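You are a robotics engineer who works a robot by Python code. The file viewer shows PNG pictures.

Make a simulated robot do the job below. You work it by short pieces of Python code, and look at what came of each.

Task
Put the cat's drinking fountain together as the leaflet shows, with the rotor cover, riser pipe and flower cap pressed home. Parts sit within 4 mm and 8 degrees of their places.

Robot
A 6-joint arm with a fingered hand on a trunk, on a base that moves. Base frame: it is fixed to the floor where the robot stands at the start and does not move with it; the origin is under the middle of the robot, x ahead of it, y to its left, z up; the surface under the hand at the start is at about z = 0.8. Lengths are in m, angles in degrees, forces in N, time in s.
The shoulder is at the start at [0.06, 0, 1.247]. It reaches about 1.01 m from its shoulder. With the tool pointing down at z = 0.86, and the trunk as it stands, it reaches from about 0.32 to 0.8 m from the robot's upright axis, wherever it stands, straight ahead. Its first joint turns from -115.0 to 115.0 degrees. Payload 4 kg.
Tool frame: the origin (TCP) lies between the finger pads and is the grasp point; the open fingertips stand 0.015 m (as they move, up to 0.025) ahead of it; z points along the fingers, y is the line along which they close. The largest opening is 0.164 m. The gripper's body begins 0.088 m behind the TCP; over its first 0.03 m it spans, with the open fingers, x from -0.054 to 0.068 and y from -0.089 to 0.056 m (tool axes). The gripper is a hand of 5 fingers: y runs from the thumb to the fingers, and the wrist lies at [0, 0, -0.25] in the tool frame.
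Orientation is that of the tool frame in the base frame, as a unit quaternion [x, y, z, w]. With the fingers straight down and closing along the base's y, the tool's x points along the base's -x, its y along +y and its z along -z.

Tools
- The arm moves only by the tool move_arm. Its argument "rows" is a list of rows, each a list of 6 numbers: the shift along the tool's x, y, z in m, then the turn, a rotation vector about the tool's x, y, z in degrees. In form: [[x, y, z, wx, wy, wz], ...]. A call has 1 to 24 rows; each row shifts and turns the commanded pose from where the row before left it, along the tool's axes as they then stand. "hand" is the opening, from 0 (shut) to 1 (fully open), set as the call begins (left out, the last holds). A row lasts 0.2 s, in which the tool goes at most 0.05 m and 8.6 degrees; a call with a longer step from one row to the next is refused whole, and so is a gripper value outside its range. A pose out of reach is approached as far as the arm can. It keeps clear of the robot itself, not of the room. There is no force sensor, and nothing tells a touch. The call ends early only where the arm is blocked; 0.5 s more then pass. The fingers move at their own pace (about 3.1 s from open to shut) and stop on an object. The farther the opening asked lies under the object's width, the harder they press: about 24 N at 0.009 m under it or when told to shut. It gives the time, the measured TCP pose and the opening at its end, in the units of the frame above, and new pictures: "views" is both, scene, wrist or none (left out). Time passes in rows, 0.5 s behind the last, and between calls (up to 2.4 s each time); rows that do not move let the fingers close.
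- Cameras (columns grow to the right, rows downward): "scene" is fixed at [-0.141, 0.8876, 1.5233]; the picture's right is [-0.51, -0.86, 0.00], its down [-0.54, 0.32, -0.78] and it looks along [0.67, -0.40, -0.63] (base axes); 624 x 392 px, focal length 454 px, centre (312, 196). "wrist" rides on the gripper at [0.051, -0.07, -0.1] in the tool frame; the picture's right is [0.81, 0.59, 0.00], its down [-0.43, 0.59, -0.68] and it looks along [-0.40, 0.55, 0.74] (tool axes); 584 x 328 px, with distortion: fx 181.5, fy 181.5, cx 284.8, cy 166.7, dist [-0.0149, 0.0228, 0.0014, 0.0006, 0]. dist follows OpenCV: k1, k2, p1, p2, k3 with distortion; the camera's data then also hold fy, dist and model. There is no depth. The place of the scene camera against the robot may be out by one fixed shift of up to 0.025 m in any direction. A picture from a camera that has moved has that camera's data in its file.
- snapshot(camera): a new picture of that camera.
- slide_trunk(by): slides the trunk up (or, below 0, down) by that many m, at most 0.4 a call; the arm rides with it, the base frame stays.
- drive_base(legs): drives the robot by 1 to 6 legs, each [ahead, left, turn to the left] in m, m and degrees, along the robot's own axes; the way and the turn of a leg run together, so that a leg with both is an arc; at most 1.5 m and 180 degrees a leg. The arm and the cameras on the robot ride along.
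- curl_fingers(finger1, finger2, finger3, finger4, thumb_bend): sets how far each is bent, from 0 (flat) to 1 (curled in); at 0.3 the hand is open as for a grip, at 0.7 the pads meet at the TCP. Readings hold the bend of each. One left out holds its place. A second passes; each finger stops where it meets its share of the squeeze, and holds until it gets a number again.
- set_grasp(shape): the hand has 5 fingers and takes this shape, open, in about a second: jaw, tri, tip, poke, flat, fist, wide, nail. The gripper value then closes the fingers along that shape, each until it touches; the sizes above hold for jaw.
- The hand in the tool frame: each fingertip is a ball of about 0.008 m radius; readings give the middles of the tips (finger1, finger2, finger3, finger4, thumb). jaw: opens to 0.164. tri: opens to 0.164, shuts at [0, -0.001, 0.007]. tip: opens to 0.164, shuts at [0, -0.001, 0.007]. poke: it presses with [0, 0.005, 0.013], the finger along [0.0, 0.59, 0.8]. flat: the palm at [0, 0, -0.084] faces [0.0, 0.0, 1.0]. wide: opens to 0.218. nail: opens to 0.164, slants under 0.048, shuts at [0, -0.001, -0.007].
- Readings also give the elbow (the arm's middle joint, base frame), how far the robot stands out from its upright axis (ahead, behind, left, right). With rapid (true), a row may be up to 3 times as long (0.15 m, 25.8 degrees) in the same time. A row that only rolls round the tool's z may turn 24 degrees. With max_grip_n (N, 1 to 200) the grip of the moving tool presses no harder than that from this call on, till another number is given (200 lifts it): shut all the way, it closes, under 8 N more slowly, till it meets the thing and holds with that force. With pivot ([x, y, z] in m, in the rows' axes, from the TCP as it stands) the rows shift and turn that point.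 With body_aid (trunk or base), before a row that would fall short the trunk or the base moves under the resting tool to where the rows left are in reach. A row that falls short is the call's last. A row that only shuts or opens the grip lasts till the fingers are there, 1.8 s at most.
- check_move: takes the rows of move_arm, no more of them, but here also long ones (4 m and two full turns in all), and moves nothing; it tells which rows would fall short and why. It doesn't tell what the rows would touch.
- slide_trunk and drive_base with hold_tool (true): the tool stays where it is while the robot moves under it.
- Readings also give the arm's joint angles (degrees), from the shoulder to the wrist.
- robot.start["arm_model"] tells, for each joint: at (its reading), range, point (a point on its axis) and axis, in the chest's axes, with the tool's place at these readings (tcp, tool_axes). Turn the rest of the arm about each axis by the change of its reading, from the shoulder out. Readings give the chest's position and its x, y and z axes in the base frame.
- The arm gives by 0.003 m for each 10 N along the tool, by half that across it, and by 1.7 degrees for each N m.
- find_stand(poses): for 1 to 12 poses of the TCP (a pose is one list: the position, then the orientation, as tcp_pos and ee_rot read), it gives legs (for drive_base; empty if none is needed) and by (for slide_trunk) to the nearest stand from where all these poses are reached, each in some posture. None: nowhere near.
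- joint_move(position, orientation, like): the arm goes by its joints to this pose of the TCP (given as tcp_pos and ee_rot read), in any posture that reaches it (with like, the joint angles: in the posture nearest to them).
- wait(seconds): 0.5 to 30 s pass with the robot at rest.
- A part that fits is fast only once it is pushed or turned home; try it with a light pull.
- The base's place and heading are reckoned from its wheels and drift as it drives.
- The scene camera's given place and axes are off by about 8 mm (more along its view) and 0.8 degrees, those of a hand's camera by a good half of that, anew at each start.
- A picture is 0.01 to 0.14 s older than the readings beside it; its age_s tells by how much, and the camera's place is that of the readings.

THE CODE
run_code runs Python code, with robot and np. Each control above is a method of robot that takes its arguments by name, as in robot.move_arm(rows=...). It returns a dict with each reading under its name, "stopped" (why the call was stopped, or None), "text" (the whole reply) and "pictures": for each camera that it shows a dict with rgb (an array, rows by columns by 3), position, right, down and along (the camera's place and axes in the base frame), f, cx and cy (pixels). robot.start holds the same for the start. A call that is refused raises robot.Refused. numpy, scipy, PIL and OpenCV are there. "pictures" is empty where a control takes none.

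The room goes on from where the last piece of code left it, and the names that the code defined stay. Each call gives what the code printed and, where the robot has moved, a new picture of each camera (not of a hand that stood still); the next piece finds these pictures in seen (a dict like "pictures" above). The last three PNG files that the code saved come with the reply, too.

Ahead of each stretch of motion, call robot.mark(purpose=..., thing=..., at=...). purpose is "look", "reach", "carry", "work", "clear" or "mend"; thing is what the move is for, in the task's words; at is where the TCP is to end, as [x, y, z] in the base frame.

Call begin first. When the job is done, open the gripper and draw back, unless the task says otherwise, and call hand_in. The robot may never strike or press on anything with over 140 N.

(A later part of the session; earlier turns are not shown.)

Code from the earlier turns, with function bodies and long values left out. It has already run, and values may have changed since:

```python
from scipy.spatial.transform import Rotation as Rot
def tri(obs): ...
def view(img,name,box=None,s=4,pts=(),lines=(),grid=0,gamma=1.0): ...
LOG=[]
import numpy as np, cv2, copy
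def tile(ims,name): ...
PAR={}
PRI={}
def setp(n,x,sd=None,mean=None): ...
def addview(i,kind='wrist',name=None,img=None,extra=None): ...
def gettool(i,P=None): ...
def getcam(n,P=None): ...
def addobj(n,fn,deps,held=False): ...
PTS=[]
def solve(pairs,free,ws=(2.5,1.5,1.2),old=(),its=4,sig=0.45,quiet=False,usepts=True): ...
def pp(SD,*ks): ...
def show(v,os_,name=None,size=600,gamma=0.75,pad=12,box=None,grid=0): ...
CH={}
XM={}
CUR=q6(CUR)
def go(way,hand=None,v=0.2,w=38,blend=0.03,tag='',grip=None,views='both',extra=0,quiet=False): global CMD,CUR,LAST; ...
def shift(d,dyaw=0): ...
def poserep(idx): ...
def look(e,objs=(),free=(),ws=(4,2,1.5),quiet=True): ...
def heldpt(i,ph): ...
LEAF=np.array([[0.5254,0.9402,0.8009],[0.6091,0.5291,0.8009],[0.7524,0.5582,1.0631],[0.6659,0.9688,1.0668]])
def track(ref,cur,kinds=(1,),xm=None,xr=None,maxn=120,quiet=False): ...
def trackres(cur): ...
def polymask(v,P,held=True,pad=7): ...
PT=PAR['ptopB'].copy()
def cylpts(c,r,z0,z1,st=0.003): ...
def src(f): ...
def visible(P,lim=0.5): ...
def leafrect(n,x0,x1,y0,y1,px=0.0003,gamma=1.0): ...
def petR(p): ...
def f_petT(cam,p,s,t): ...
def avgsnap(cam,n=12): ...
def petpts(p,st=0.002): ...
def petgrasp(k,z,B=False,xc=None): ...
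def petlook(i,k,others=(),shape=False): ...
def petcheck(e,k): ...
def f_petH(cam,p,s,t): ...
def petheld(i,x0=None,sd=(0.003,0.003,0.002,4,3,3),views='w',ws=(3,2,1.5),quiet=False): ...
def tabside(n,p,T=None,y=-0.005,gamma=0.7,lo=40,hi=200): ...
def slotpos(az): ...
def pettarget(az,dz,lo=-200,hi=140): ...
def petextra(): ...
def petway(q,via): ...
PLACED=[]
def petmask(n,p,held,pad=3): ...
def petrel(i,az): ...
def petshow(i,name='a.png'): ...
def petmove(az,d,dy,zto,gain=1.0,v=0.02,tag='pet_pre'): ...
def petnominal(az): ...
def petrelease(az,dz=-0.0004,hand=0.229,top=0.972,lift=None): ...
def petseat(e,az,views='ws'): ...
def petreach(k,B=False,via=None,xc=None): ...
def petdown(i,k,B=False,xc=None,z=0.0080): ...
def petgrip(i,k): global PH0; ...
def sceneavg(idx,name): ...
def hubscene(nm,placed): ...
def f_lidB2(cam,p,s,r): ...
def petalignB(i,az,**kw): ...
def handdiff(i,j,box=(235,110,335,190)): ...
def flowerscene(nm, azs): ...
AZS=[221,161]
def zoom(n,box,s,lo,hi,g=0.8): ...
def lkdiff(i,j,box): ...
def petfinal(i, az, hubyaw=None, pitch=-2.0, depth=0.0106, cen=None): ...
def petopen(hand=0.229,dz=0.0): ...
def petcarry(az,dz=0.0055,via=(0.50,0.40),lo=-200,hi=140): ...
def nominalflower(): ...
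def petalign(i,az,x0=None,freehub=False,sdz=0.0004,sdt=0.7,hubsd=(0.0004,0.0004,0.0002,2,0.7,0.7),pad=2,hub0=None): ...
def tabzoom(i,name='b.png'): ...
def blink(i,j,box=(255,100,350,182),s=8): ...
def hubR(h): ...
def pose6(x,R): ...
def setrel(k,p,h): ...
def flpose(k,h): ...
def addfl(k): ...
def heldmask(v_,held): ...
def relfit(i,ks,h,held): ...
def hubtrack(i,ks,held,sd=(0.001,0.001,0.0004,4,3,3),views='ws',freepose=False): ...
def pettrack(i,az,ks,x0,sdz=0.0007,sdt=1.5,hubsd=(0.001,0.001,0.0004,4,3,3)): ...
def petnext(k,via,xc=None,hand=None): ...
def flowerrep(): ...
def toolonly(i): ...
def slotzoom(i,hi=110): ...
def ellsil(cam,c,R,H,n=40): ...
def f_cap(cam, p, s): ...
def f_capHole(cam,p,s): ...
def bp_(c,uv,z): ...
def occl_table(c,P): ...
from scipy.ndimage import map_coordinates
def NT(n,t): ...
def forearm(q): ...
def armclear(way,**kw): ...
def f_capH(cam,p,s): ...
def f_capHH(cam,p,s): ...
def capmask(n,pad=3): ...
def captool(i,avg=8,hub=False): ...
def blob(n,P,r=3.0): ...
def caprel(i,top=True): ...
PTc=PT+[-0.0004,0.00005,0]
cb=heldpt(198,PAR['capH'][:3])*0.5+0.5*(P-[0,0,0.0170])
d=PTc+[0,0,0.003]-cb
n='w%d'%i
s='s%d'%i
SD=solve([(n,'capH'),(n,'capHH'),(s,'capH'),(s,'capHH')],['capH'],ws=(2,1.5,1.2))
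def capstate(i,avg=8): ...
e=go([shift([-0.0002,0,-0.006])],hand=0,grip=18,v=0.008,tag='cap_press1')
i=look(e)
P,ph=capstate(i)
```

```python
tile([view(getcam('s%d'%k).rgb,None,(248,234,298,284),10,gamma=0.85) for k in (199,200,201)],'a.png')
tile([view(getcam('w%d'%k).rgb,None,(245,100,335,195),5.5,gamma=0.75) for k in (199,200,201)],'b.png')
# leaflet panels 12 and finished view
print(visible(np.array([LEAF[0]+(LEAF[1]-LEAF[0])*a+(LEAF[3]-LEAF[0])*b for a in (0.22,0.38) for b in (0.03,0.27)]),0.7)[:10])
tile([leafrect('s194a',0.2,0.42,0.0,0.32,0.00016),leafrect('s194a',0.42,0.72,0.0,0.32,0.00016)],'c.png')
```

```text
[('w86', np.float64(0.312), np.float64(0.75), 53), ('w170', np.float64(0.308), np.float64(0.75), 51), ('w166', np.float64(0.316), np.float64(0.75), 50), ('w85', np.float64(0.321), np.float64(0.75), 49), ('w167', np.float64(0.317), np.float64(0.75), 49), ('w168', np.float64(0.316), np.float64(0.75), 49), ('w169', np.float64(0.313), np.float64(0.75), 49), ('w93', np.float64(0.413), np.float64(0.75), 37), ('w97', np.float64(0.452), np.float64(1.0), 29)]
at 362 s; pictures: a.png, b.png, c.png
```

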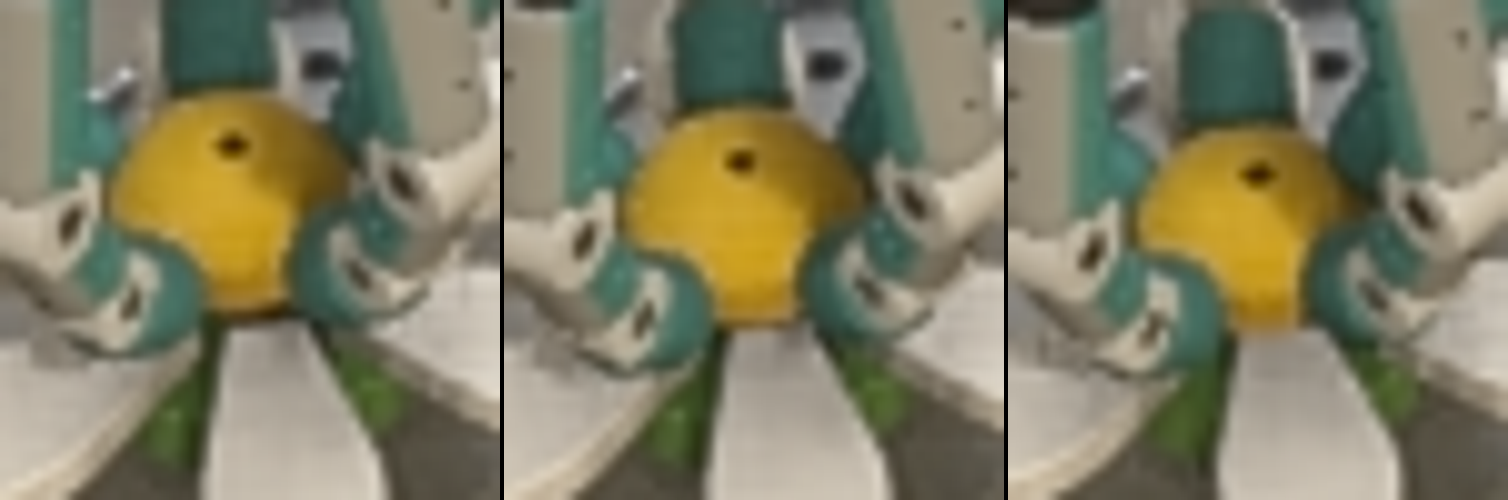

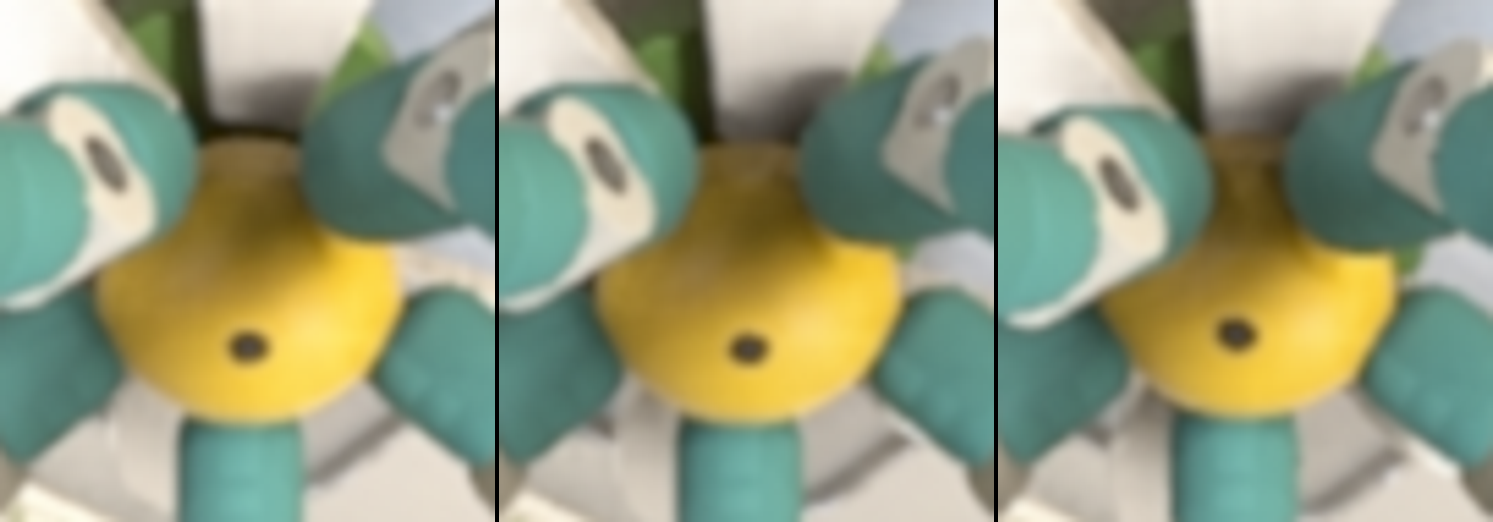

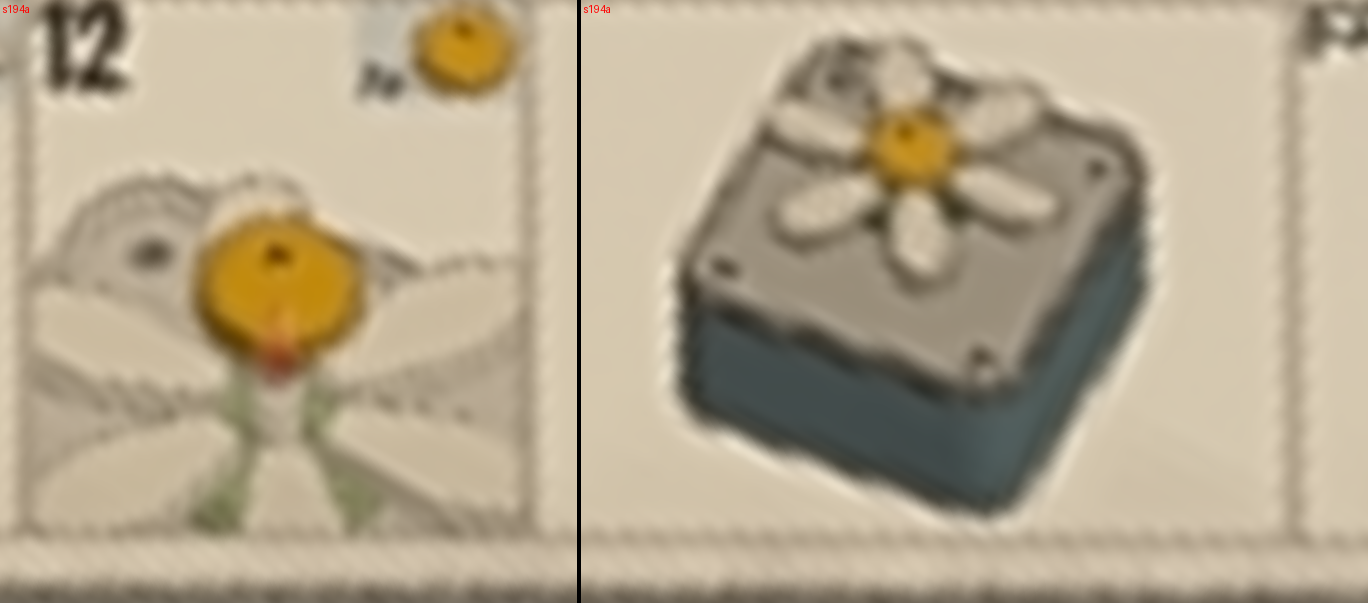

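```python
robot.mark(purpose='work',thing='flower cap',at=[float(PT[0]),float(PT[1]),0.962])
z_up=PT[2]+0.0135+0.0146+0.002
e=go([shift([0,0,0.006]),[CUR[0]-0.0005,CUR[1]+0.0002,z_up,*CUR[3:]]],hand=0.28,v=0.025,blend=0.002,tag='cap_rel'); i=look(e)
SD=captool(i); n='w%d'%i; s='s%d'%i
def capW(i,P0):
    n='w%d'%i; s='s%d'%i
    uw,_=blob(n,P0,6); us,_=blob(s,P0,3.5); P,res=tri([(getcam(n),uw),(getcam(s),us)])
    print(' hole px',uw.round(2),us.round(2),'res',res,'hole minus pipe top',((P-PTc)*1e3).round(2)); return P
setp('capW',[PTc[0],PTc[1],PT[2]-0.005,0,0],[0.001,0.001,0.004,6,6])
addobj('capW',f_cap,['capW','capS']); addobj('capWH',f_capHole,['capW','capS']); CH['capW']=CH['cap']
XM.pop(n,None); XM.pop(s,None)
SD=solve([(n,'capW'),(n,'capWH'),(s,'capW'),(s,'capWH')],['capW'],ws=(3,2,1.5,1.2)); pp(SD); print(((PAR['capW'][:3]-PTc)*1e3).round(2))
tile([show(n,['capW','capWH'],size=700,gamma=0.9),show(s,['capW','capWH'],size=700,gamma=0.9)],'a.png')
```

```text
#202 cap_rel t=363.2 tcp [0.3639 0.6935 0.9702] d_cmd(mm) [2.8 0.9 0.3] w 0.0466 | cam-derived d(mm) [4.1 0.7 1.9] rot [ 0.03  0.13 -0.1 ] bend [0.59, 0.59, 0.59, 0.59, 0.58]
w202/lidB:5,0.56
w202/lidB:5,0.72
202 [-1.9 -0.7  0.1] [-0.1  -0.06 -0.15] | [-0.7 -0.9  1.7] [ 0.04 -0.05 -0.12] | [ 2.2 -0.   2. ] [-0.07  0.07 -0.24]
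w202/capW:26,0.20 w202/capWH:12,0.13 s202/capW:21,0.25 s202/capWH:12,0.08
  capW [ 0.362   0.6931  0.9329 -0.181   1.5282] sd(e-3) [  0.2   0.2   0.2 654.7 627.1]
[-0.34  0.55 -6.91]
at 363 s; pictures: scene, wrist, a.png
```

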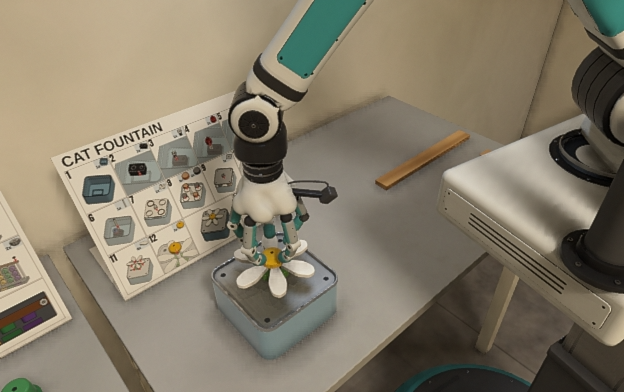

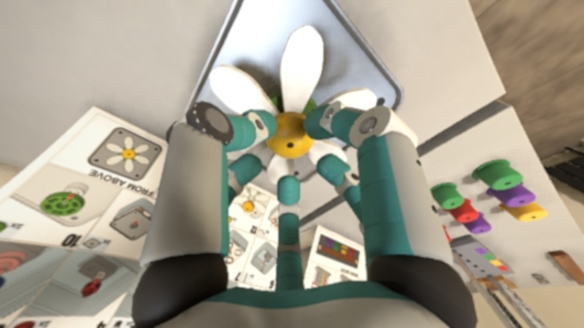

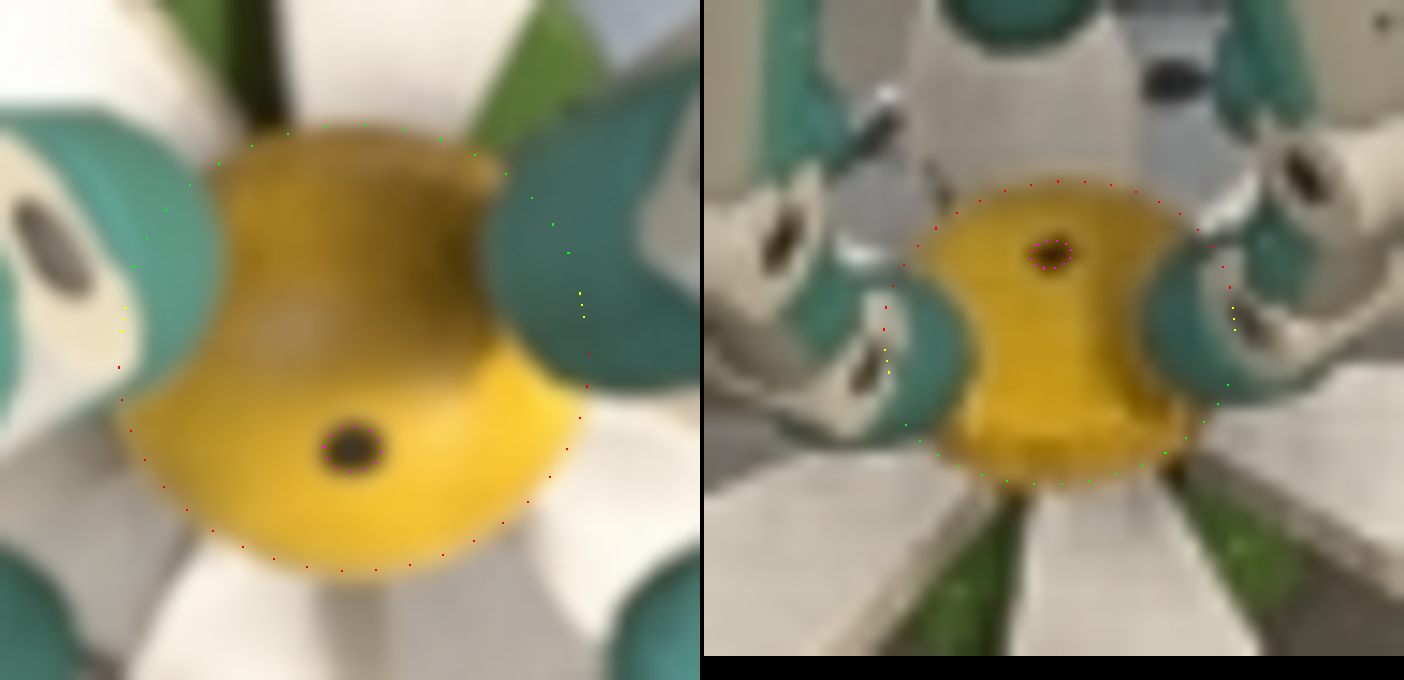

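```python
H_=PAR['capS'][1]+0.99*PAR['capS'][2]
Ph0=capW(202,PAR['capW'][:3]+[0,0,H_]); T=gettool(202); print(T[:3,3],CUR)
d=np.r_[PTc[:2]+[0.0001,0.0003],0.9624]-T[:3,3]; print(d*1e3)
way=[shift([d[0],d[1],d[2]*0.6]),shift([d[0],d[1],d[2]-0.0075])]
e=go(way,hand=0.06,grip=24,v=0.01,blend=0.002,extra=1,tag='cap_press2'); e['contact']=True; i=look(e)
print(np.array(e['r']['fingertips']).tolist())
SD=captool(i); n='w%d'%i; s='s%d'%i
print(gettool(i)[:3,3])
tile([show(n,['flr%d'%k for k in range(6)]+['lidB','capW','capWH'],size=800,gamma=1.0),show(s,['capW','capWH'],size=700,gamma=0.9)],'a.png')
```

```text
hole px [289.79 144.81] [271.42 252.  ] res [array([ 0.1, -0.2]), array([-0.1, -0.1])] hole minus pipe top [-0.03  0.51 10.27]
[0.3632 0.6926 0.9719] [ 0.3611  0.6926  0.9699 -4.      0.      0.    ]
[-0.7601  0.2222 -9.4866]
#203 cap_press2 t=366.9 tcp [0.3618 0.6925 0.9634] d_cmd(mm) [ 1.5 -0.4 10.5] w 0.0090 | cam-derived d(mm) [ 3.7  1.5 11.1] rot [ 0.41 -0.13 -0.07] bend [0.68, 0.68, 0.69, 0.69, 0.68]
[[0.0108, -0.0038, 0.0065], [0.0072, 0.0094, 0.0064], [-0.0072, 0.0095, 0.0063], [-0.0097, -0.0039, 0.0056], [0.0001, -0.0134, 0.0058]]
w203/lidB:24,0.31
w203/lidB:22,0.40
203 [-3.  -1.8 -0.2] [-0.07 -0.21  0.15] | [-0.9  0.   0.4] [ 0.   -0.21  0.21] | [ 0.6 -0.4 10.9] [ 0.34 -0.34  0.08]
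[0.3609 0.6925 0.9638]
at 367 s; pictures: scene, wrist, a.png
```

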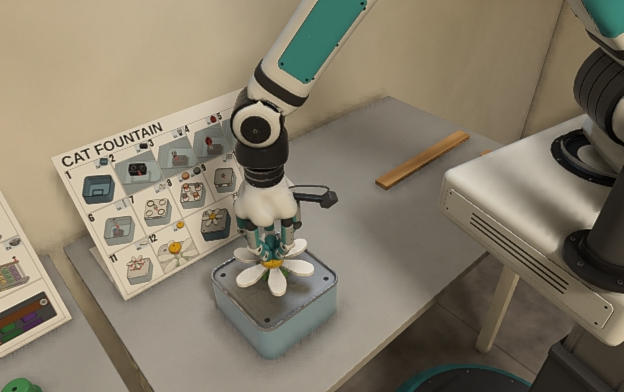

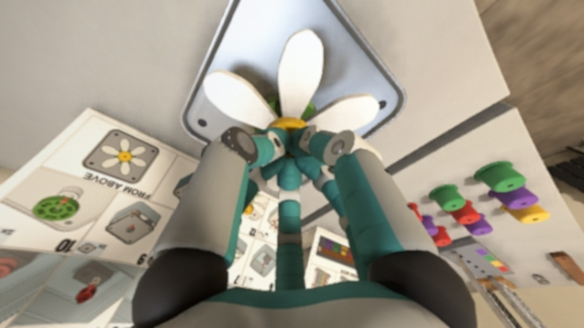

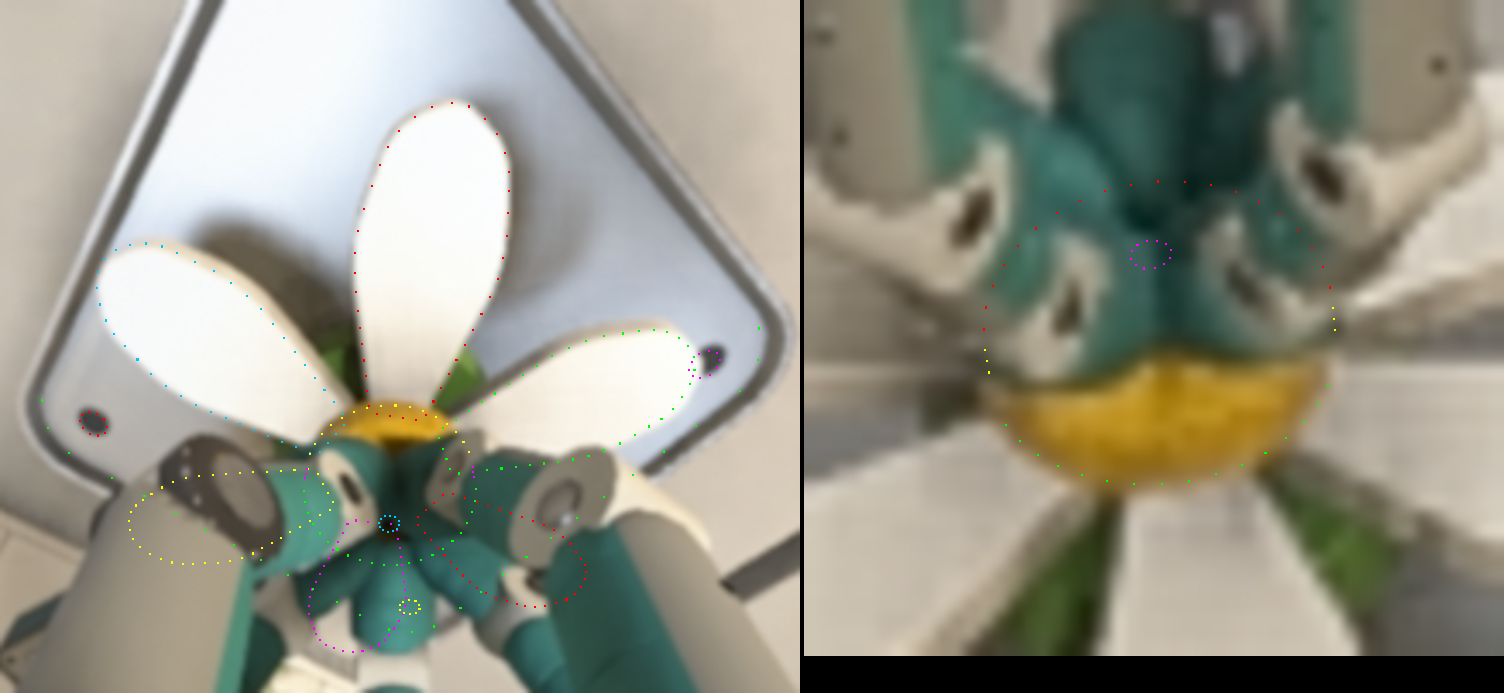

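```python
for k in list(range(27,39))+list(range(53,61)):
    e_=LOG[k]
    if 'cmd' in e_: print(k,e_['tag'],e_['r']['time'],'cmd z',round(e_['cmd'][2,3],4),'read z',e_['r']['tcp_pos'][2],'diff',round((e_['r']['tcp_pos'][2]-e_['cmd'][2,3])*1e3,1),'w',e_['r']['width'],'tipz',np.array(e_['r']['fingertips'])[:,2].mean().round(4))
    else: print(k,e_['tag'])
tile([view(getcam('s%d'%k).rgb,None,(248,238,298,288),10,gamma=0.85) for k in (201,202,203)],'a.png')
def sblink(a,b,box,s):
    A=np.asarray(getcam(a).rgb,float).mean(-1); B=np.asarray(getcam(b).rgb,float).mean(-1); return view(np.clip(np.stack([A,B,B],-1),0,255).astype(np.uint8),None,box,s)
tile([sblink('s202','s203',(205,215,345,365),5),sblink('s194a','s203',(205,215,345,365),5)],'b.png')
```

```text
27 cover_over 50.4 cmd z 0.888 read z 0.8855 diff -2.5 w 0.0105 tipz 0.0061
28 cover_low 52.0 cmd z 0.8658 read z 0.8657 diff -0.1 w 0.0106 tipz 0.0062
29 cover_set 52.4 cmd z 0.8638 read z 0.8657 diff 1.9 w 0.0106 tipz 0.0062
30 cover_ease 53.7 cmd z 0.8638 read z 0.8628 diff -1.0 w 0.026 tipz 0.0058
31 cover_regrip 55.0 cmd z 0.8628 read z 0.8613 diff -1.5 w 0.0165 tipz 0.0054
32 cover_press 56.3 cmd z 0.8558 read z 0.8605 diff 4.7 w 0.0174 tipz 0.0054
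33 cover_press2 57.6 cmd z 0.8508 read z 0.8602 diff 9.4 w 0.0179 tipz 0.0054
34 cover_pull 59.3 cmd z 0.8663 read z 0.8666 diff 0.3 w 0.0172 tipz 0.0055
35 cover_back 59.9 cmd z 0.8608 read z 0.8623 diff 1.5 w 0.0172 tipz 0.0055
36 cover_open 61.2 cmd z 0.8608 read z 0.8617 diff 0.9 w 0.027 tipz 0.0072
37 cover_left 62.5 cmd z 0.9108 read z 0.9106 diff -0.2 w 0.031 tipz 0.0073
38 sponge_above 65.1 cmd z 0.868 read z 0.8678 diff -0.2 w 0.0405 tipz 0.0071
53 pipe_over 94.1 cmd z 0.952 read z 0.9501 diff -1.9 w 0.0086 tipz 0.0061
54 pipe_pre 95.4 cmd z 0.936 read z 0.9359 diff -0.1 w 0.0086 tipz 0.0061
55 pipe_in1 96.9 cmd z 0.925 read z 0.9233 diff -1.7 w 0.0082 tipz 0.0063
56 pipe_press 98.7 cmd z 0.9135 read z 0.9196 diff 6.1 w 0.009 tipz 0.0059
57 pipe_pull 100.0 cmd z 0.923 read z 0.9221 diff -0.9 w 0.0091 tipz 0.0059
58 pipe_back 100.7 cmd z 0.92 read z 0.9197 diff -0.3 w 0.0091 tipz 0.0059
59 pipe_open 102.3 cmd z 0.92 read z 0.9187 diff -1.3 w 0.036 tipz 0.0065
60 pipe_left 103.8 cmd z 0.98 read z 0.9784 diff -1.6 w 0.0428 tipz 0.0067
at 367 s; pictures: a.png, b.png
```

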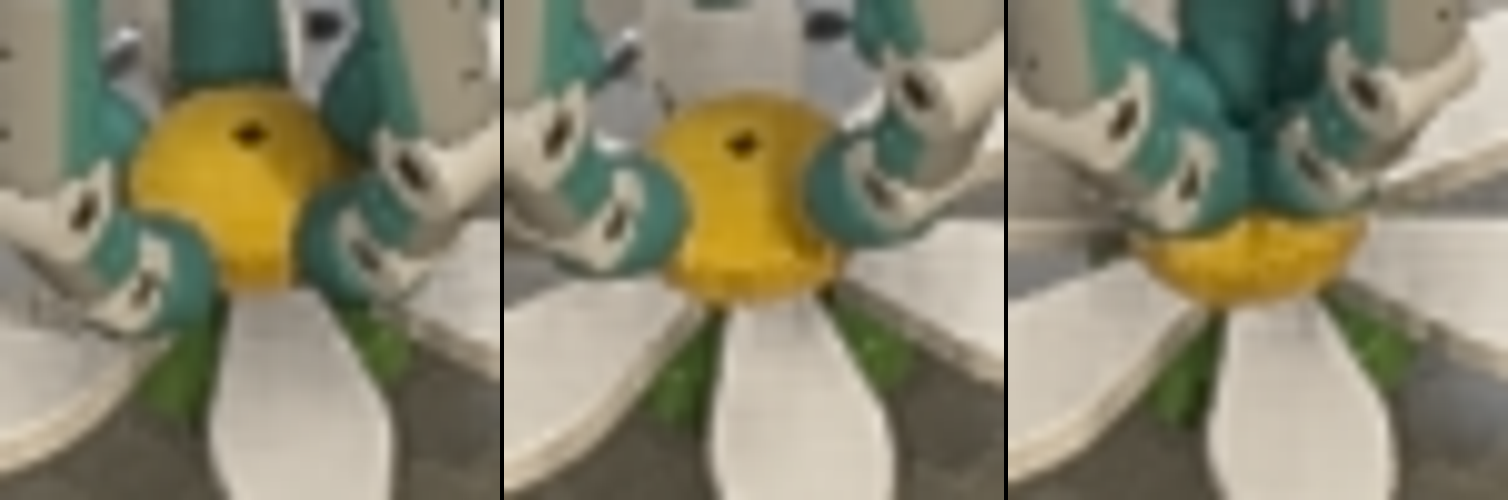

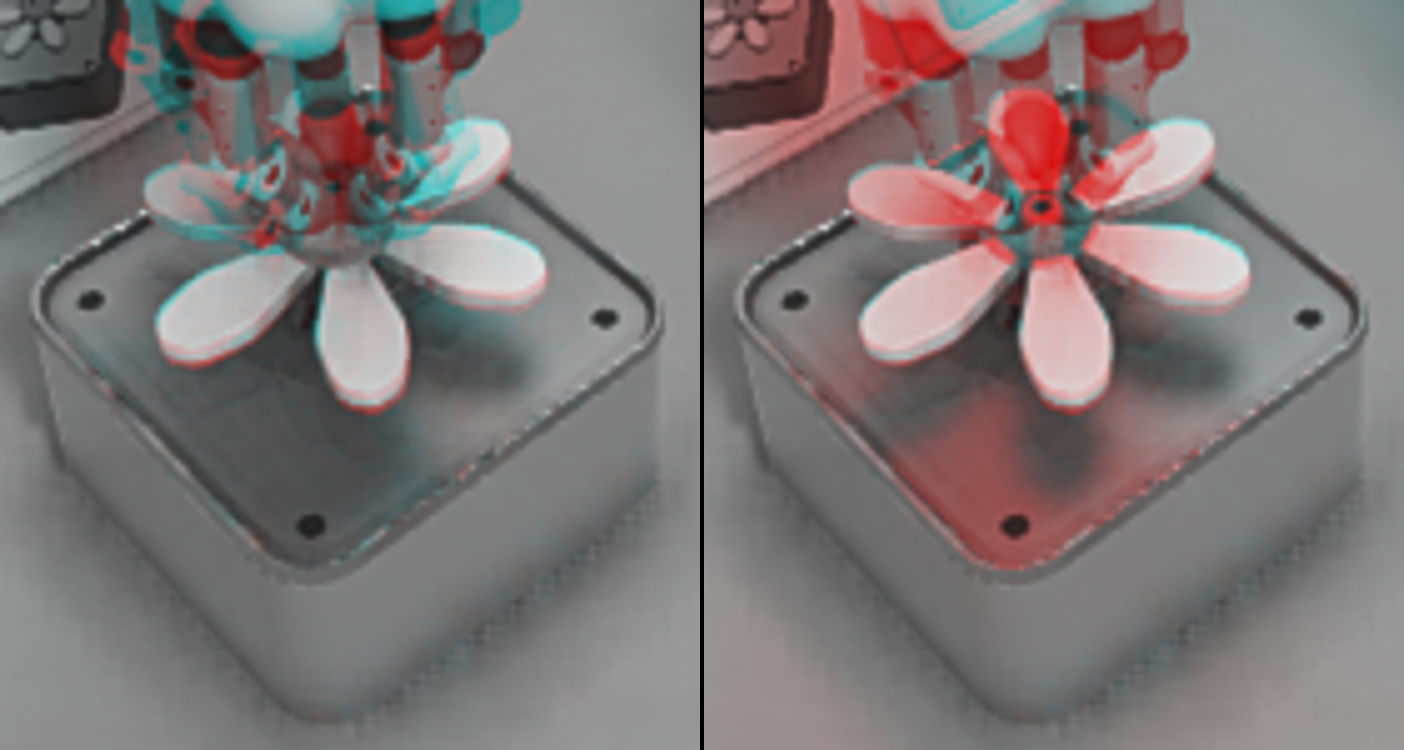

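```python
def lidonly(i,ws=(3,2,1.3)):
    n='w%d'%i; PRI['p%d'%i]=(np.zeros(6),np.array([0.001]*3+[0.002]*3))
    XM[n]=polymask(n,cylpts(PT,0.022,0.93,0.95,0.005),False,pad=3)
    for p in PLACED: XM[n]=XM[n]|petmask(n,p,False,3)
    SD=solve([(n,'lidB')],['p%d'%i],ws=ws); poserep([i]); return SD
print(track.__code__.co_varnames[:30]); print([ (k,len(v[0]) if hasattr(v[0],'__len__') else v) for k,v in PTS.items()][:60] if isinstance(PTS,dict) else len(PTS))
from scipy.optimize import least_squares
def flow(a,b,pts,r=3):
    A=cv2.GaussianBlur(np.asarray(getcam(a).rgb,np.float32).mean(-1),(0,0),0.6); B=cv2.GaussianBlur(np.asarray(getcam(b).rgb,np.float32).mean(-1),(0,0),0.6); out=[]
    for u in pts:
        Y,X=np.mgrid[-r:r+1,-r:r+1]; X=X+u[0]; Y=Y+u[1]; ga=map_coordinates(A,[Y,X],order=3)
        f=lambda p:(p[2]*map_coordinates(B,[Y+p[1],X+p[0]],order=3)+p[3]-ga).ravel()
        out.append(least_squares(f,[0.01,0.01,1,0],diff_step=None,x_scale=[1,1,0.1,10],method='lm').x[:2])
    return np.array(out)
c=getcam('s202')
for k,az in enumerate(AZS):
    p=PLACED[k]; tip=p[:3]+petR(p)@[0.058,0,-0.002]; u=c.proj(tip[None])
    print(az,u.round(1),'194a->202',flow('s194a','s202',u,5).round(2),'202->203',flow('s202','s203',u,5).round(2),'194a->201',flow('s194a','s201',u,5).round(2),'194a->200',flow('s194a','s200',u,5).round(2))
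print('holes',flow('s202','s203',[(223,275),(326,278),(267,320)],3).round(2))
print('px per mm x,y,z',(c.proj(PT+np.eye(3)*0.001)-c.proj(PT[None])).round(2).tolist())
```

```text
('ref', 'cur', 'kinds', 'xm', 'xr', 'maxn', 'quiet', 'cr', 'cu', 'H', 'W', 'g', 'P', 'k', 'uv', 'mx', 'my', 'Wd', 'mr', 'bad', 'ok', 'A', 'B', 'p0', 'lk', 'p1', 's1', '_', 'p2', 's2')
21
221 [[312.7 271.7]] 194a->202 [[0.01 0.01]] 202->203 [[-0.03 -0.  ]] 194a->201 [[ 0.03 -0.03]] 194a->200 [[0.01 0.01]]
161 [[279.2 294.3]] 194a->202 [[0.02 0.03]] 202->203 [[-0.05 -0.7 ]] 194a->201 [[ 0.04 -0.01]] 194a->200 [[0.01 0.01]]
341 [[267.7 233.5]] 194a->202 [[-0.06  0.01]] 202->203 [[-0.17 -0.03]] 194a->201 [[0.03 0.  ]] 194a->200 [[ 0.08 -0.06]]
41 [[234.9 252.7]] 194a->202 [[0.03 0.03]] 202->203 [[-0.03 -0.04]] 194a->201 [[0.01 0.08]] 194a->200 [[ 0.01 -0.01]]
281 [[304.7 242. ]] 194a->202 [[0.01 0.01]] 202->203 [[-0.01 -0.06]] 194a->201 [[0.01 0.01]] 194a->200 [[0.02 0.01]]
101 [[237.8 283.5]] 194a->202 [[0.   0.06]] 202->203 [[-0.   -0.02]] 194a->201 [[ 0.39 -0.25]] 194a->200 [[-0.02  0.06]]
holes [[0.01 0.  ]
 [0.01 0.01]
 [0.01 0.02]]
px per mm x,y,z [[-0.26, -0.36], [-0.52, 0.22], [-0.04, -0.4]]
at 367 s; pictures: none, as the robot has not moved
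```

```python
def flow(a,b,pts,r=3):
    A=cv2.GaussianBlur(np.asarray(getcam(a).rgb,np.float64).mean(-1),(0,0),0.6); B=cv2.GaussianBlur(np.asarray(getcam(b).rgb,np.float64).mean(-1),(0,0),0.6); out=[]
    for u in pts:
        x0,y0=int(u[0])-15,int(u[1])-15; a_=A[y0:y0+31,x0:x0+31]; b_=B[y0:y0+31,x0:x0+31]
        Y,X=np.mgrid[-r:r+1,-r:r+1]; X=X+u[0]-x0; Y=Y+u[1]-y0; ga=map_coordinates(a_,[Y,X],order=3)
        f=lambda p:(p[2]*map_coordinates(b_,[Y+p[1],X+p[0]],order=3)+p[3]-ga).ravel()
        out.append(least_squares(f,[0,0,1,0],x_scale=[1,1,0.1,10],loss='soft_l1',f_scale=5).x[:2])
    return np.array(out)
for k,az in enumerate(AZS):
    p=PLACED[k]; tip=p[:3]+petR(p)@[0.058,0,-0.002]; u=c.proj(tip[None])
    print(az,u.round(1),'194a->202',flow('s194a','s202',u,5).round(2),'202->203',flow('s202','s203',u,5).round(2),'194a->201',flow('s194a','s201',u,5).round(2),'194a->200',flow('s194a','s200',u,5).round(2))
print('holes',flow('s202','s203',[(223,275),(326,278),(267,320)],3).round(2))
for az in (101,161,221):
    p=PLACED[AZS.index(az)]
    u=c.proj(np.array([p[:3]+petR(p)@[0.018,s*0.009,-0.001] for s in (-1,1)])); print(az,'near root',u.round(1).tolist(),flow('s202','s203',u,2).round(2).tolist())
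tile([view(getcam(k).rgb,None,(250,252,300,300),14,gamma=0.85) for k in ('s202','s203')],'a.png')
```

```text
221 [[312.7 271.7]] 194a->202 [[ 0.22 -0.29]] 202->203 [[-0.47 -1.25]] 194a->201 [[ 0.35 -0.9 ]] 194a->200 [[0.01 0.05]]
161 [[279.2 294.3]] 194a->202 [[0.3  0.28]] 202->203 [[-0.31 -1.08]] 194a->201 [[ 0.7  -0.94]] 194a->200 [[-0.07  0.55]]
341 [[267.7 233.5]] 194a->202 [[4.26 4.97]] 202->203 [[ 0.51 -0.55]] 194a->201 [[-4.47 18.54]] 194a->200 [[ 1.75 -0.4 ]]
41 [[234.9 252.7]] 194a->202 [[ 0.07 -0.01]] 202->203 [[-0.42 -0.83]] 194a->201 [[ 0.09 -1.38]] 194a->200 [[0.05 0.01]]
281 [[304.7 242. ]] 194a->202 [[0.23 0.05]] 202->203 [[-0.51 -1.17]] 194a->201 [[ 0.27 -0.03]] 194a->200 [[ 0.07 -0.03]]
101 [[237.8 283.5]] 194a->202 [[0.19 1.02]] 202->203 [[-0.2  -1.26]] 194a->201 [[ 0.49 -1.03]] 194a->200 [[-0.04  0.72]]
holes [[ 0.    0.  ]
 [ 0.   -0.  ]
 [-0.01  0.02]]
101 near root [[253.9, 267.1], [260.1, 272.9]] [[0.61, -0.77], [0.35, 0.06]]
161 near root [[270.3, 275.4], [280.9, 273.7]] [[-0.76, 1.42], [-0.02, 0.04]]
221 near root [[289.0, 268.5], [292.7, 261.1]] [[-0.27, -0.22], [0.63, -0.29]]
at 367 s; pictures: a.png
```

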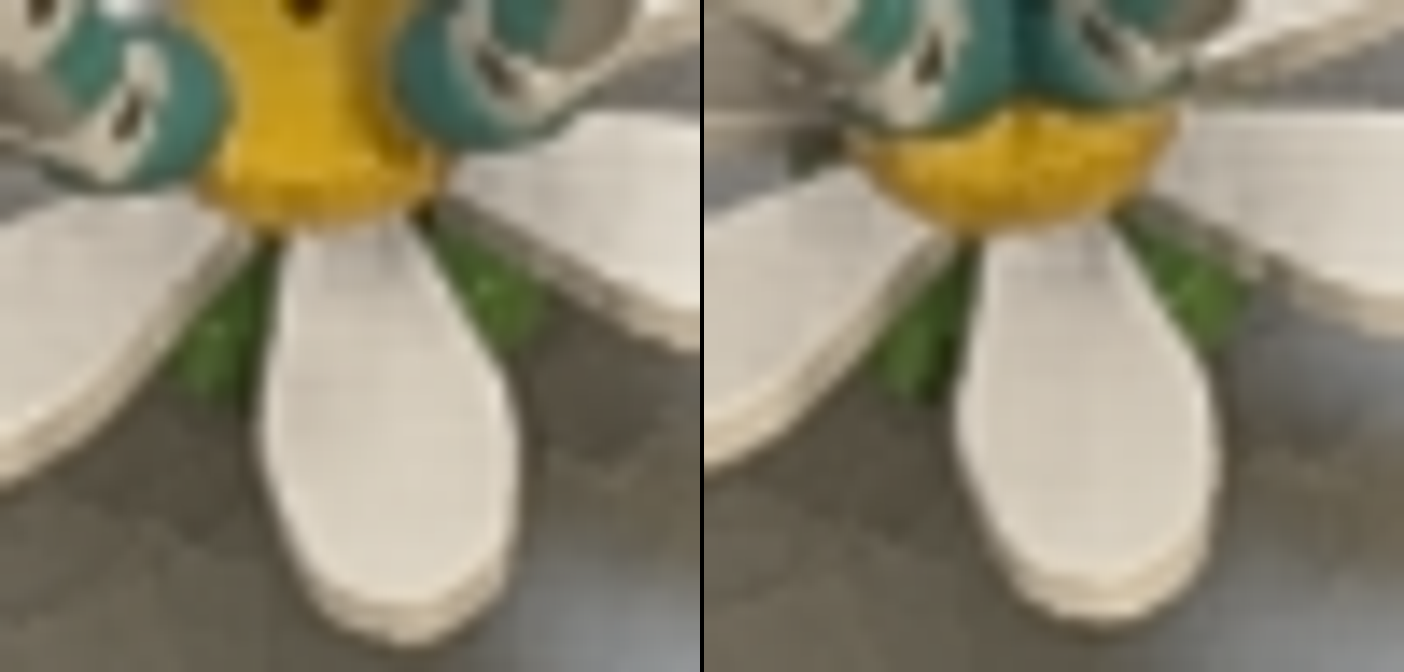

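```python
print(type(PTS), [type(x) for x in PTS[-1]] if isinstance(PTS,list) else None)
HB0=PAR['hubW'].copy()
def toolleaf(i,ref='w198'):
    n='w%d'%i; PAR['p%d'%i]=PAR['p%d'%i]; PRI['p%d'%i]=(np.zeros(6),np.array([0.002]*3+[0.004]*3))
    track(ref,n,(1,))
    XM[n]=polymask(n,cylpts(PT,0.022,0.93,0.95,0.005),False,pad=3)
    for p in PLACED: XM[n]=XM[n]|petmask(n,p,False,3)
    SD=solve([(n,'lidB')],['p%d'%i],ws=(2.5,1.5,1.2)); pp(SD); poserep([i]); trackres(n); print(' tool',gettool(i)[:3,3])
for k in (200,201,202,203): toolleaf(k)
```

```text
<class 'list'> [<class 'str'>, <class 'function'>, <class 'list'>, <class 'numpy.ndarray'>, <class 'numpy.ndarray'>, <class 'str'>]
 track w198 w200 [ 0 48  0  0] flow [ 0.39 -0.28]
w200/lidB:10,0.05
  p200 [-0.0003 -0.0006 -0.0007 -0.0005 -0.0038  0.0016] sd(e-3) [0.3 0.3 0.4 1.3 1.4 1. ]
200 [-0.6 -1.3 -0.3] [ 0.01 -0.22 -0.09] | [ 0.2 -0.3  1.2] [-0.05 -0.25 -0.1 ] | [ 1.3 -0.4  1. ] [-0.04 -0.13 -0.22]
 res w198 [0.05 0.05]
 tool [0.3631 0.692  0.9537]
 track w198 w201 [ 0 51  0  0] flow [0.39 0.68]
w201/lidB:10,0.17
  p201 [ 0.0002 -0.0007  0.0003  0.0015 -0.0029  0.0006] sd(e-3) [0.3 0.3 0.3 1.3 1.3 1. ]
201 [-0.6 -1.3 -0.9] [-0.1  -0.16 -0.03] | [-0.  -0.1  0.3] [ 0.02 -0.18 -0.19] | [ 1.3 -0.5  4.2] [-0.21 -0.18 -0.2 ]
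 res w198 [0.04 0.05]
 tool [0.3629 0.6919 0.9509]
 track w198 w202 [ 0 52  0  0] flow [-0.25 -0.03]
w202/lidB:12,0.29
  p202 [ 0.0011 -0.001   0.0001  0.0008 -0.0038  0.0013] sd(e-3) [0.3 0.4 0.4 1.2 1.7 1.2]
202 [-1.8 -0.9 -0.9] [-0.06 -0.22 -0.07] | [-0.6 -1.1  0.7] [ 0.08 -0.2  -0.04] | [ 2.3 -0.2  1. ] [-0.03 -0.08 -0.17]
 res w198 [0.03 0.03]
 tool [0.3633 0.6924 0.9709]
 track w198 w203 [ 0 50  0  0] flow [0.87 0.17]
w203/lidB:26,0.09
  p203 [ 0.0009 -0.0002  0.0004  0.0026 -0.0047  0.0026] sd(e-3) [0.2 0.2 0.2 1.3 0.8 0.7]
203 [-2.  -1.1 -0.7] [-0.17 -0.26 -0.15] | [ 0.1  0.8 -0.1] [-0.1  -0.26 -0.1 ] | [ 1.6  0.4 10.4] [ 0.24 -0.39 -0.22]
 res w198 [0.03 0.03]
 tool [0.3619 0.6933 0.9633]
at 367 s; pictures: none, as the robot has not moved
```

```python
setp('droop',[0.0],[4.0])
def flpose2(k,h,dr):
    p=flpose(k,h); R=petR(p); piv=p[:3]+R@[0.0135,0,-0.008]; R2=R@Rot.from_rotvec([0,-dr[0],0],degrees=True).as_matrix()
    return pose6(piv-R2@[0.0135,0,-0.008],R2)
for k in range(6):
    addobj('fd%d'%k,lambda cam,h,dr,s,t,k=k:f_petT(cam,flpose2(k,h,dr),s,t),['hubW','droop','petS','petT']); CH['fd%d'%k]=CH['petT0']
def flower2(i,cap=True):
    vs=['w%d'%i,'s%d'%i]; PAR['hubW']=HB0.copy(); PAR['droop']=np.zeros(1); PRI['hubW']=(HB0.copy(),np.array([0.002,0.002,0.0002,3,2,2]))
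    for v_ in vs: XM[v_]=polymask(v_,cylpts(PT,0.023,0.93,0.952,0.005),False,pad=3)
    SD=solve([(v_,'fd%d'%k) for v_ in vs for k in range(6)],['hubW','droop'],ws=(3,2,1.3),quiet=True)
    print(i,'hub shift',((PAR['hubW']-HB0)[:3]*1e3).round(2),(PAR['hubW']-HB0)[3:].round(2),'petals raised by',PAR['droop'].round(2),'sd',np.round(SD['droop'],2),np.round(SD['hubW'][:2]*1e3,2))
for k in (198,200,201,202,203): flower2(k)
for k in (200,201,202,203):
    n='w%d'%k; s='s%d'%k; XM.pop(n,None); XM.pop(s,None)
    PAR['capW']=np.r_[PTc[:2],{200:0.937,201:0.934,202:0.933,203:0.932}[k],0,0]; PRI['capW']=(PAR['capW'].copy(),np.array([0.002,0.002,0.004,5,5]))
    SD=solve([(n,'capW'),(s,'capW')]+([(n,'capWH'),(s,'capWH')] if k<203 else []),['capW'],ws=(3,2,1.5,1.2),quiet=False); print(k,((PAR['capW'][:3]-PTc)*1e3).round(2),PAR['capW'][3:].round(1),'sd',(SD['capW'][:3]*1e3).round(2),SD['capW'][3:].round(1))
tile([show('w203',['fd%d'%k for k in range(6)]+['capW'],size=800,gamma=1.0),show('s203',['fd%d'%k for k in range(6)]+['capW'],size=700,gamma=0.9)],'a.png')
```

```text
198 hub shift [ 0.04  0.18 -0.12] [ 0.07 -0.01 -0.15] petals raised by [0.16] sd [0.32] [0.08 0.1 ]
200 hub shift [-0.03  0.31 -0.14] [-0.13 -0.05 -0.24] petals raised by [0.3] sd [0.35] [0.07 0.09]
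201 hub shift [-0.09 -0.5  -0.1 ] [0.44 2.25 0.56] petals raised by [2.74] sd [0.37] [0.08 0.08]
202 hub shift [-0.04 -0.07 -0.22] [0.42 0.14 0.18] petals raised by [-0.2] sd [0.35] [0.07 0.08]
203 hub shift [ 0.2   0.14 -0.32] [ 0.07 -0.28  0.57] petals raised by [3.89] sd [0.29] [0.08 0.1 ]
w200/capW:12,0.28 s200/capW:6,0.09 w200/capWH:12,0.15 s200/capWH:8,0.21
200 [ 0.26  0.36 -2.51] [ 1.4 -0. ] sd [0.27 0.29 0.32] [0.8 0.8]
w201/capW:9,0.15 s201/capW:4,0.32 w201/capWH:12,0.21 s201/capWH:12,0.20
201 [-0.05 -0.45 -6.36] [5.9 1.3] sd [0.32 0.32 0.33] [0.9 1. ]
w202/capW:26,0.19 s202/capW:22,0.15 w202/capWH:12,0.09 s202/capWH:12,0.13
202 [-0.3   0.1  -7.38] [-0.5  1.7] sd [0.19 0.19 0.25] [0.7 0.6]
w203/capW:11,0.15 s203/capW:16,0.14
203 [-0.35  0.73 -6.63] [0.6 1.3] sd [0.44 0.64 0.63] [3.3 2.8]
at 367 s; pictures: a.png
```

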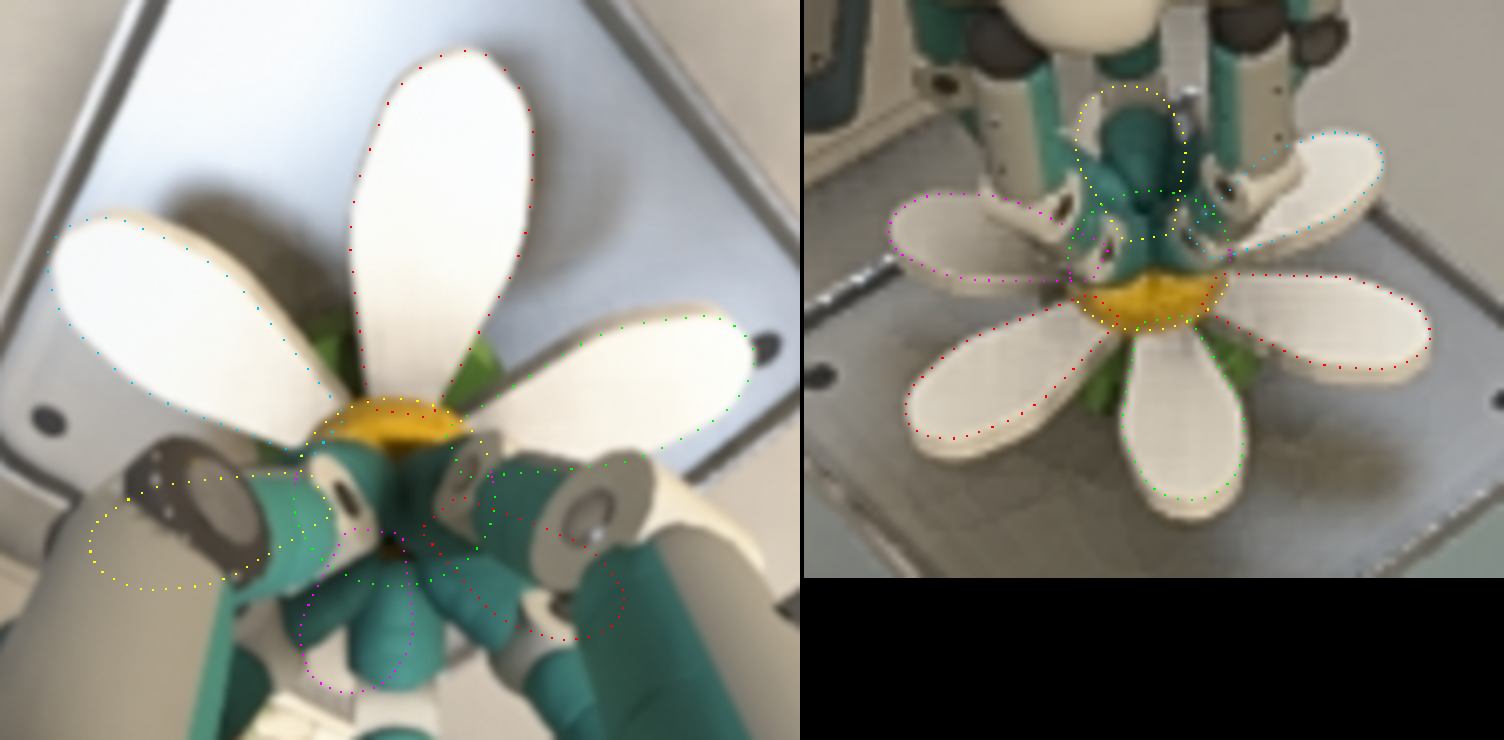

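```python
robot.mark(purpose='clear',thing='flower cap',at=[float(PT[0]),float(PT[1]),0.972])
e=go([[CUR[0],CUR[1],0.9655,*CUR[3:]]],v=0.03,tag='cap_unload',views='none')
e=go([[0.3608,0.6927,0.9705,*CUR[3:]]],hand=0.30,v=0.012,extra=1,tag='cap_free'); i=look(e); print(i)
addview(i,'wrist','w%d'%i,avgsnap('wrist',8)); addview(i,'scene','s%d'%i,avgsnap('scene',8))
toolleaf(i); flower2(i)
n='w%d'%i; s='s%d'%i; XM.pop(n,None); XM.pop(s,None)
PAR['capW']=np.r_[PTc[:2],0.932,0,0]; PRI['capW']=(PAR['capW'].copy(),np.array([0.002,0.002,0.004,5,5]))
SD=solve([(n,'capW'),(s,'capW'),(n,'capWH'),(s,'capWH')],['capW'],ws=(3,2,1.5,1.2)); print(((PAR['capW'][:3]-PTc)*1e3).round(2),PAR['capW'][3:].round(1))
for k in (202,i): capW(k,PAR['capW'][:3]+[0,0,H_])
tile([view(getcam(k).rgb,None,(245,238,305,302),8,gamma=0.85) for k in ('s202','s203',s)],'a.png')
tile([sblink('s202',s,(225,225,325,305),7),sblink('s203',s,(225,225,325,305),7)],'b.png')
```

```text
#204 cap_unload t=368.2 tcp [0.363  0.694  0.9644] d_cmd(mm) [ 2.7  1.1 -1.1] w 0.0092 bend [0.67, 0.67, 0.67, 0.64, 0.68]
#205 cap_free t=369.6 tcp [0.3617 0.6919 0.9702] d_cmd(mm) [ 0.9 -0.8 -0.3] w 0.0485 | cam-derived d(mm) [2.8 0.7 1.3] rot [-0.01  0.05 -0.09] bend [0.58, 0.58, 0.58, 0.58, 0.58]
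205
 track w198 w205 [ 0 44  0  0] flow [2.25 0.1 ]
w205/lidB:9,0.42
  p205 [ 0.0005 -0.0015 -0.0005  0.0008 -0.0024  0.0015] sd(e-3) [0.4 0.6 0.5 1.6 2.1 1.9]
205 [-2.2 -2.2 -0.5] [-0.05 -0.13 -0.08] | [-0.3 -0.7  1.1] [-0.07 -0.2  -0.16] | [ 0.6 -1.5  0.8] [-0.06 -0.08 -0.17]
 res w198 [0.05 0.03]
 tool [0.3614 0.6912 0.9713]
205 hub shift [ 0.46  0.37 -0.17] [ 0.38 -0.03 -0.03] petals raised by [0.36] sd [0.36] [0.08 0.08]
w205/capW:28,0.14 s205/capW:23,0.18 w205/capWH:12,0.15 s205/capWH:12,0.15
[-0.43 -0.14 -7.09] [-0.4  1.9]
 hole px [289.79 144.81] [271.37 252.  ] res [array([-0.1,  0.1]), array([0.1, 0. ])] hole minus pipe top [0.22 0.32 9.7 ]
 hole px [288.9  146.67] [271.4  251.78] res [array([-0.1,  0.3]), array([0.1, 0.1])] hole minus pipe top [ 0.18  0.13 10.04]
at 370 s; pictures: scene, wrist, a.png, b.png
```

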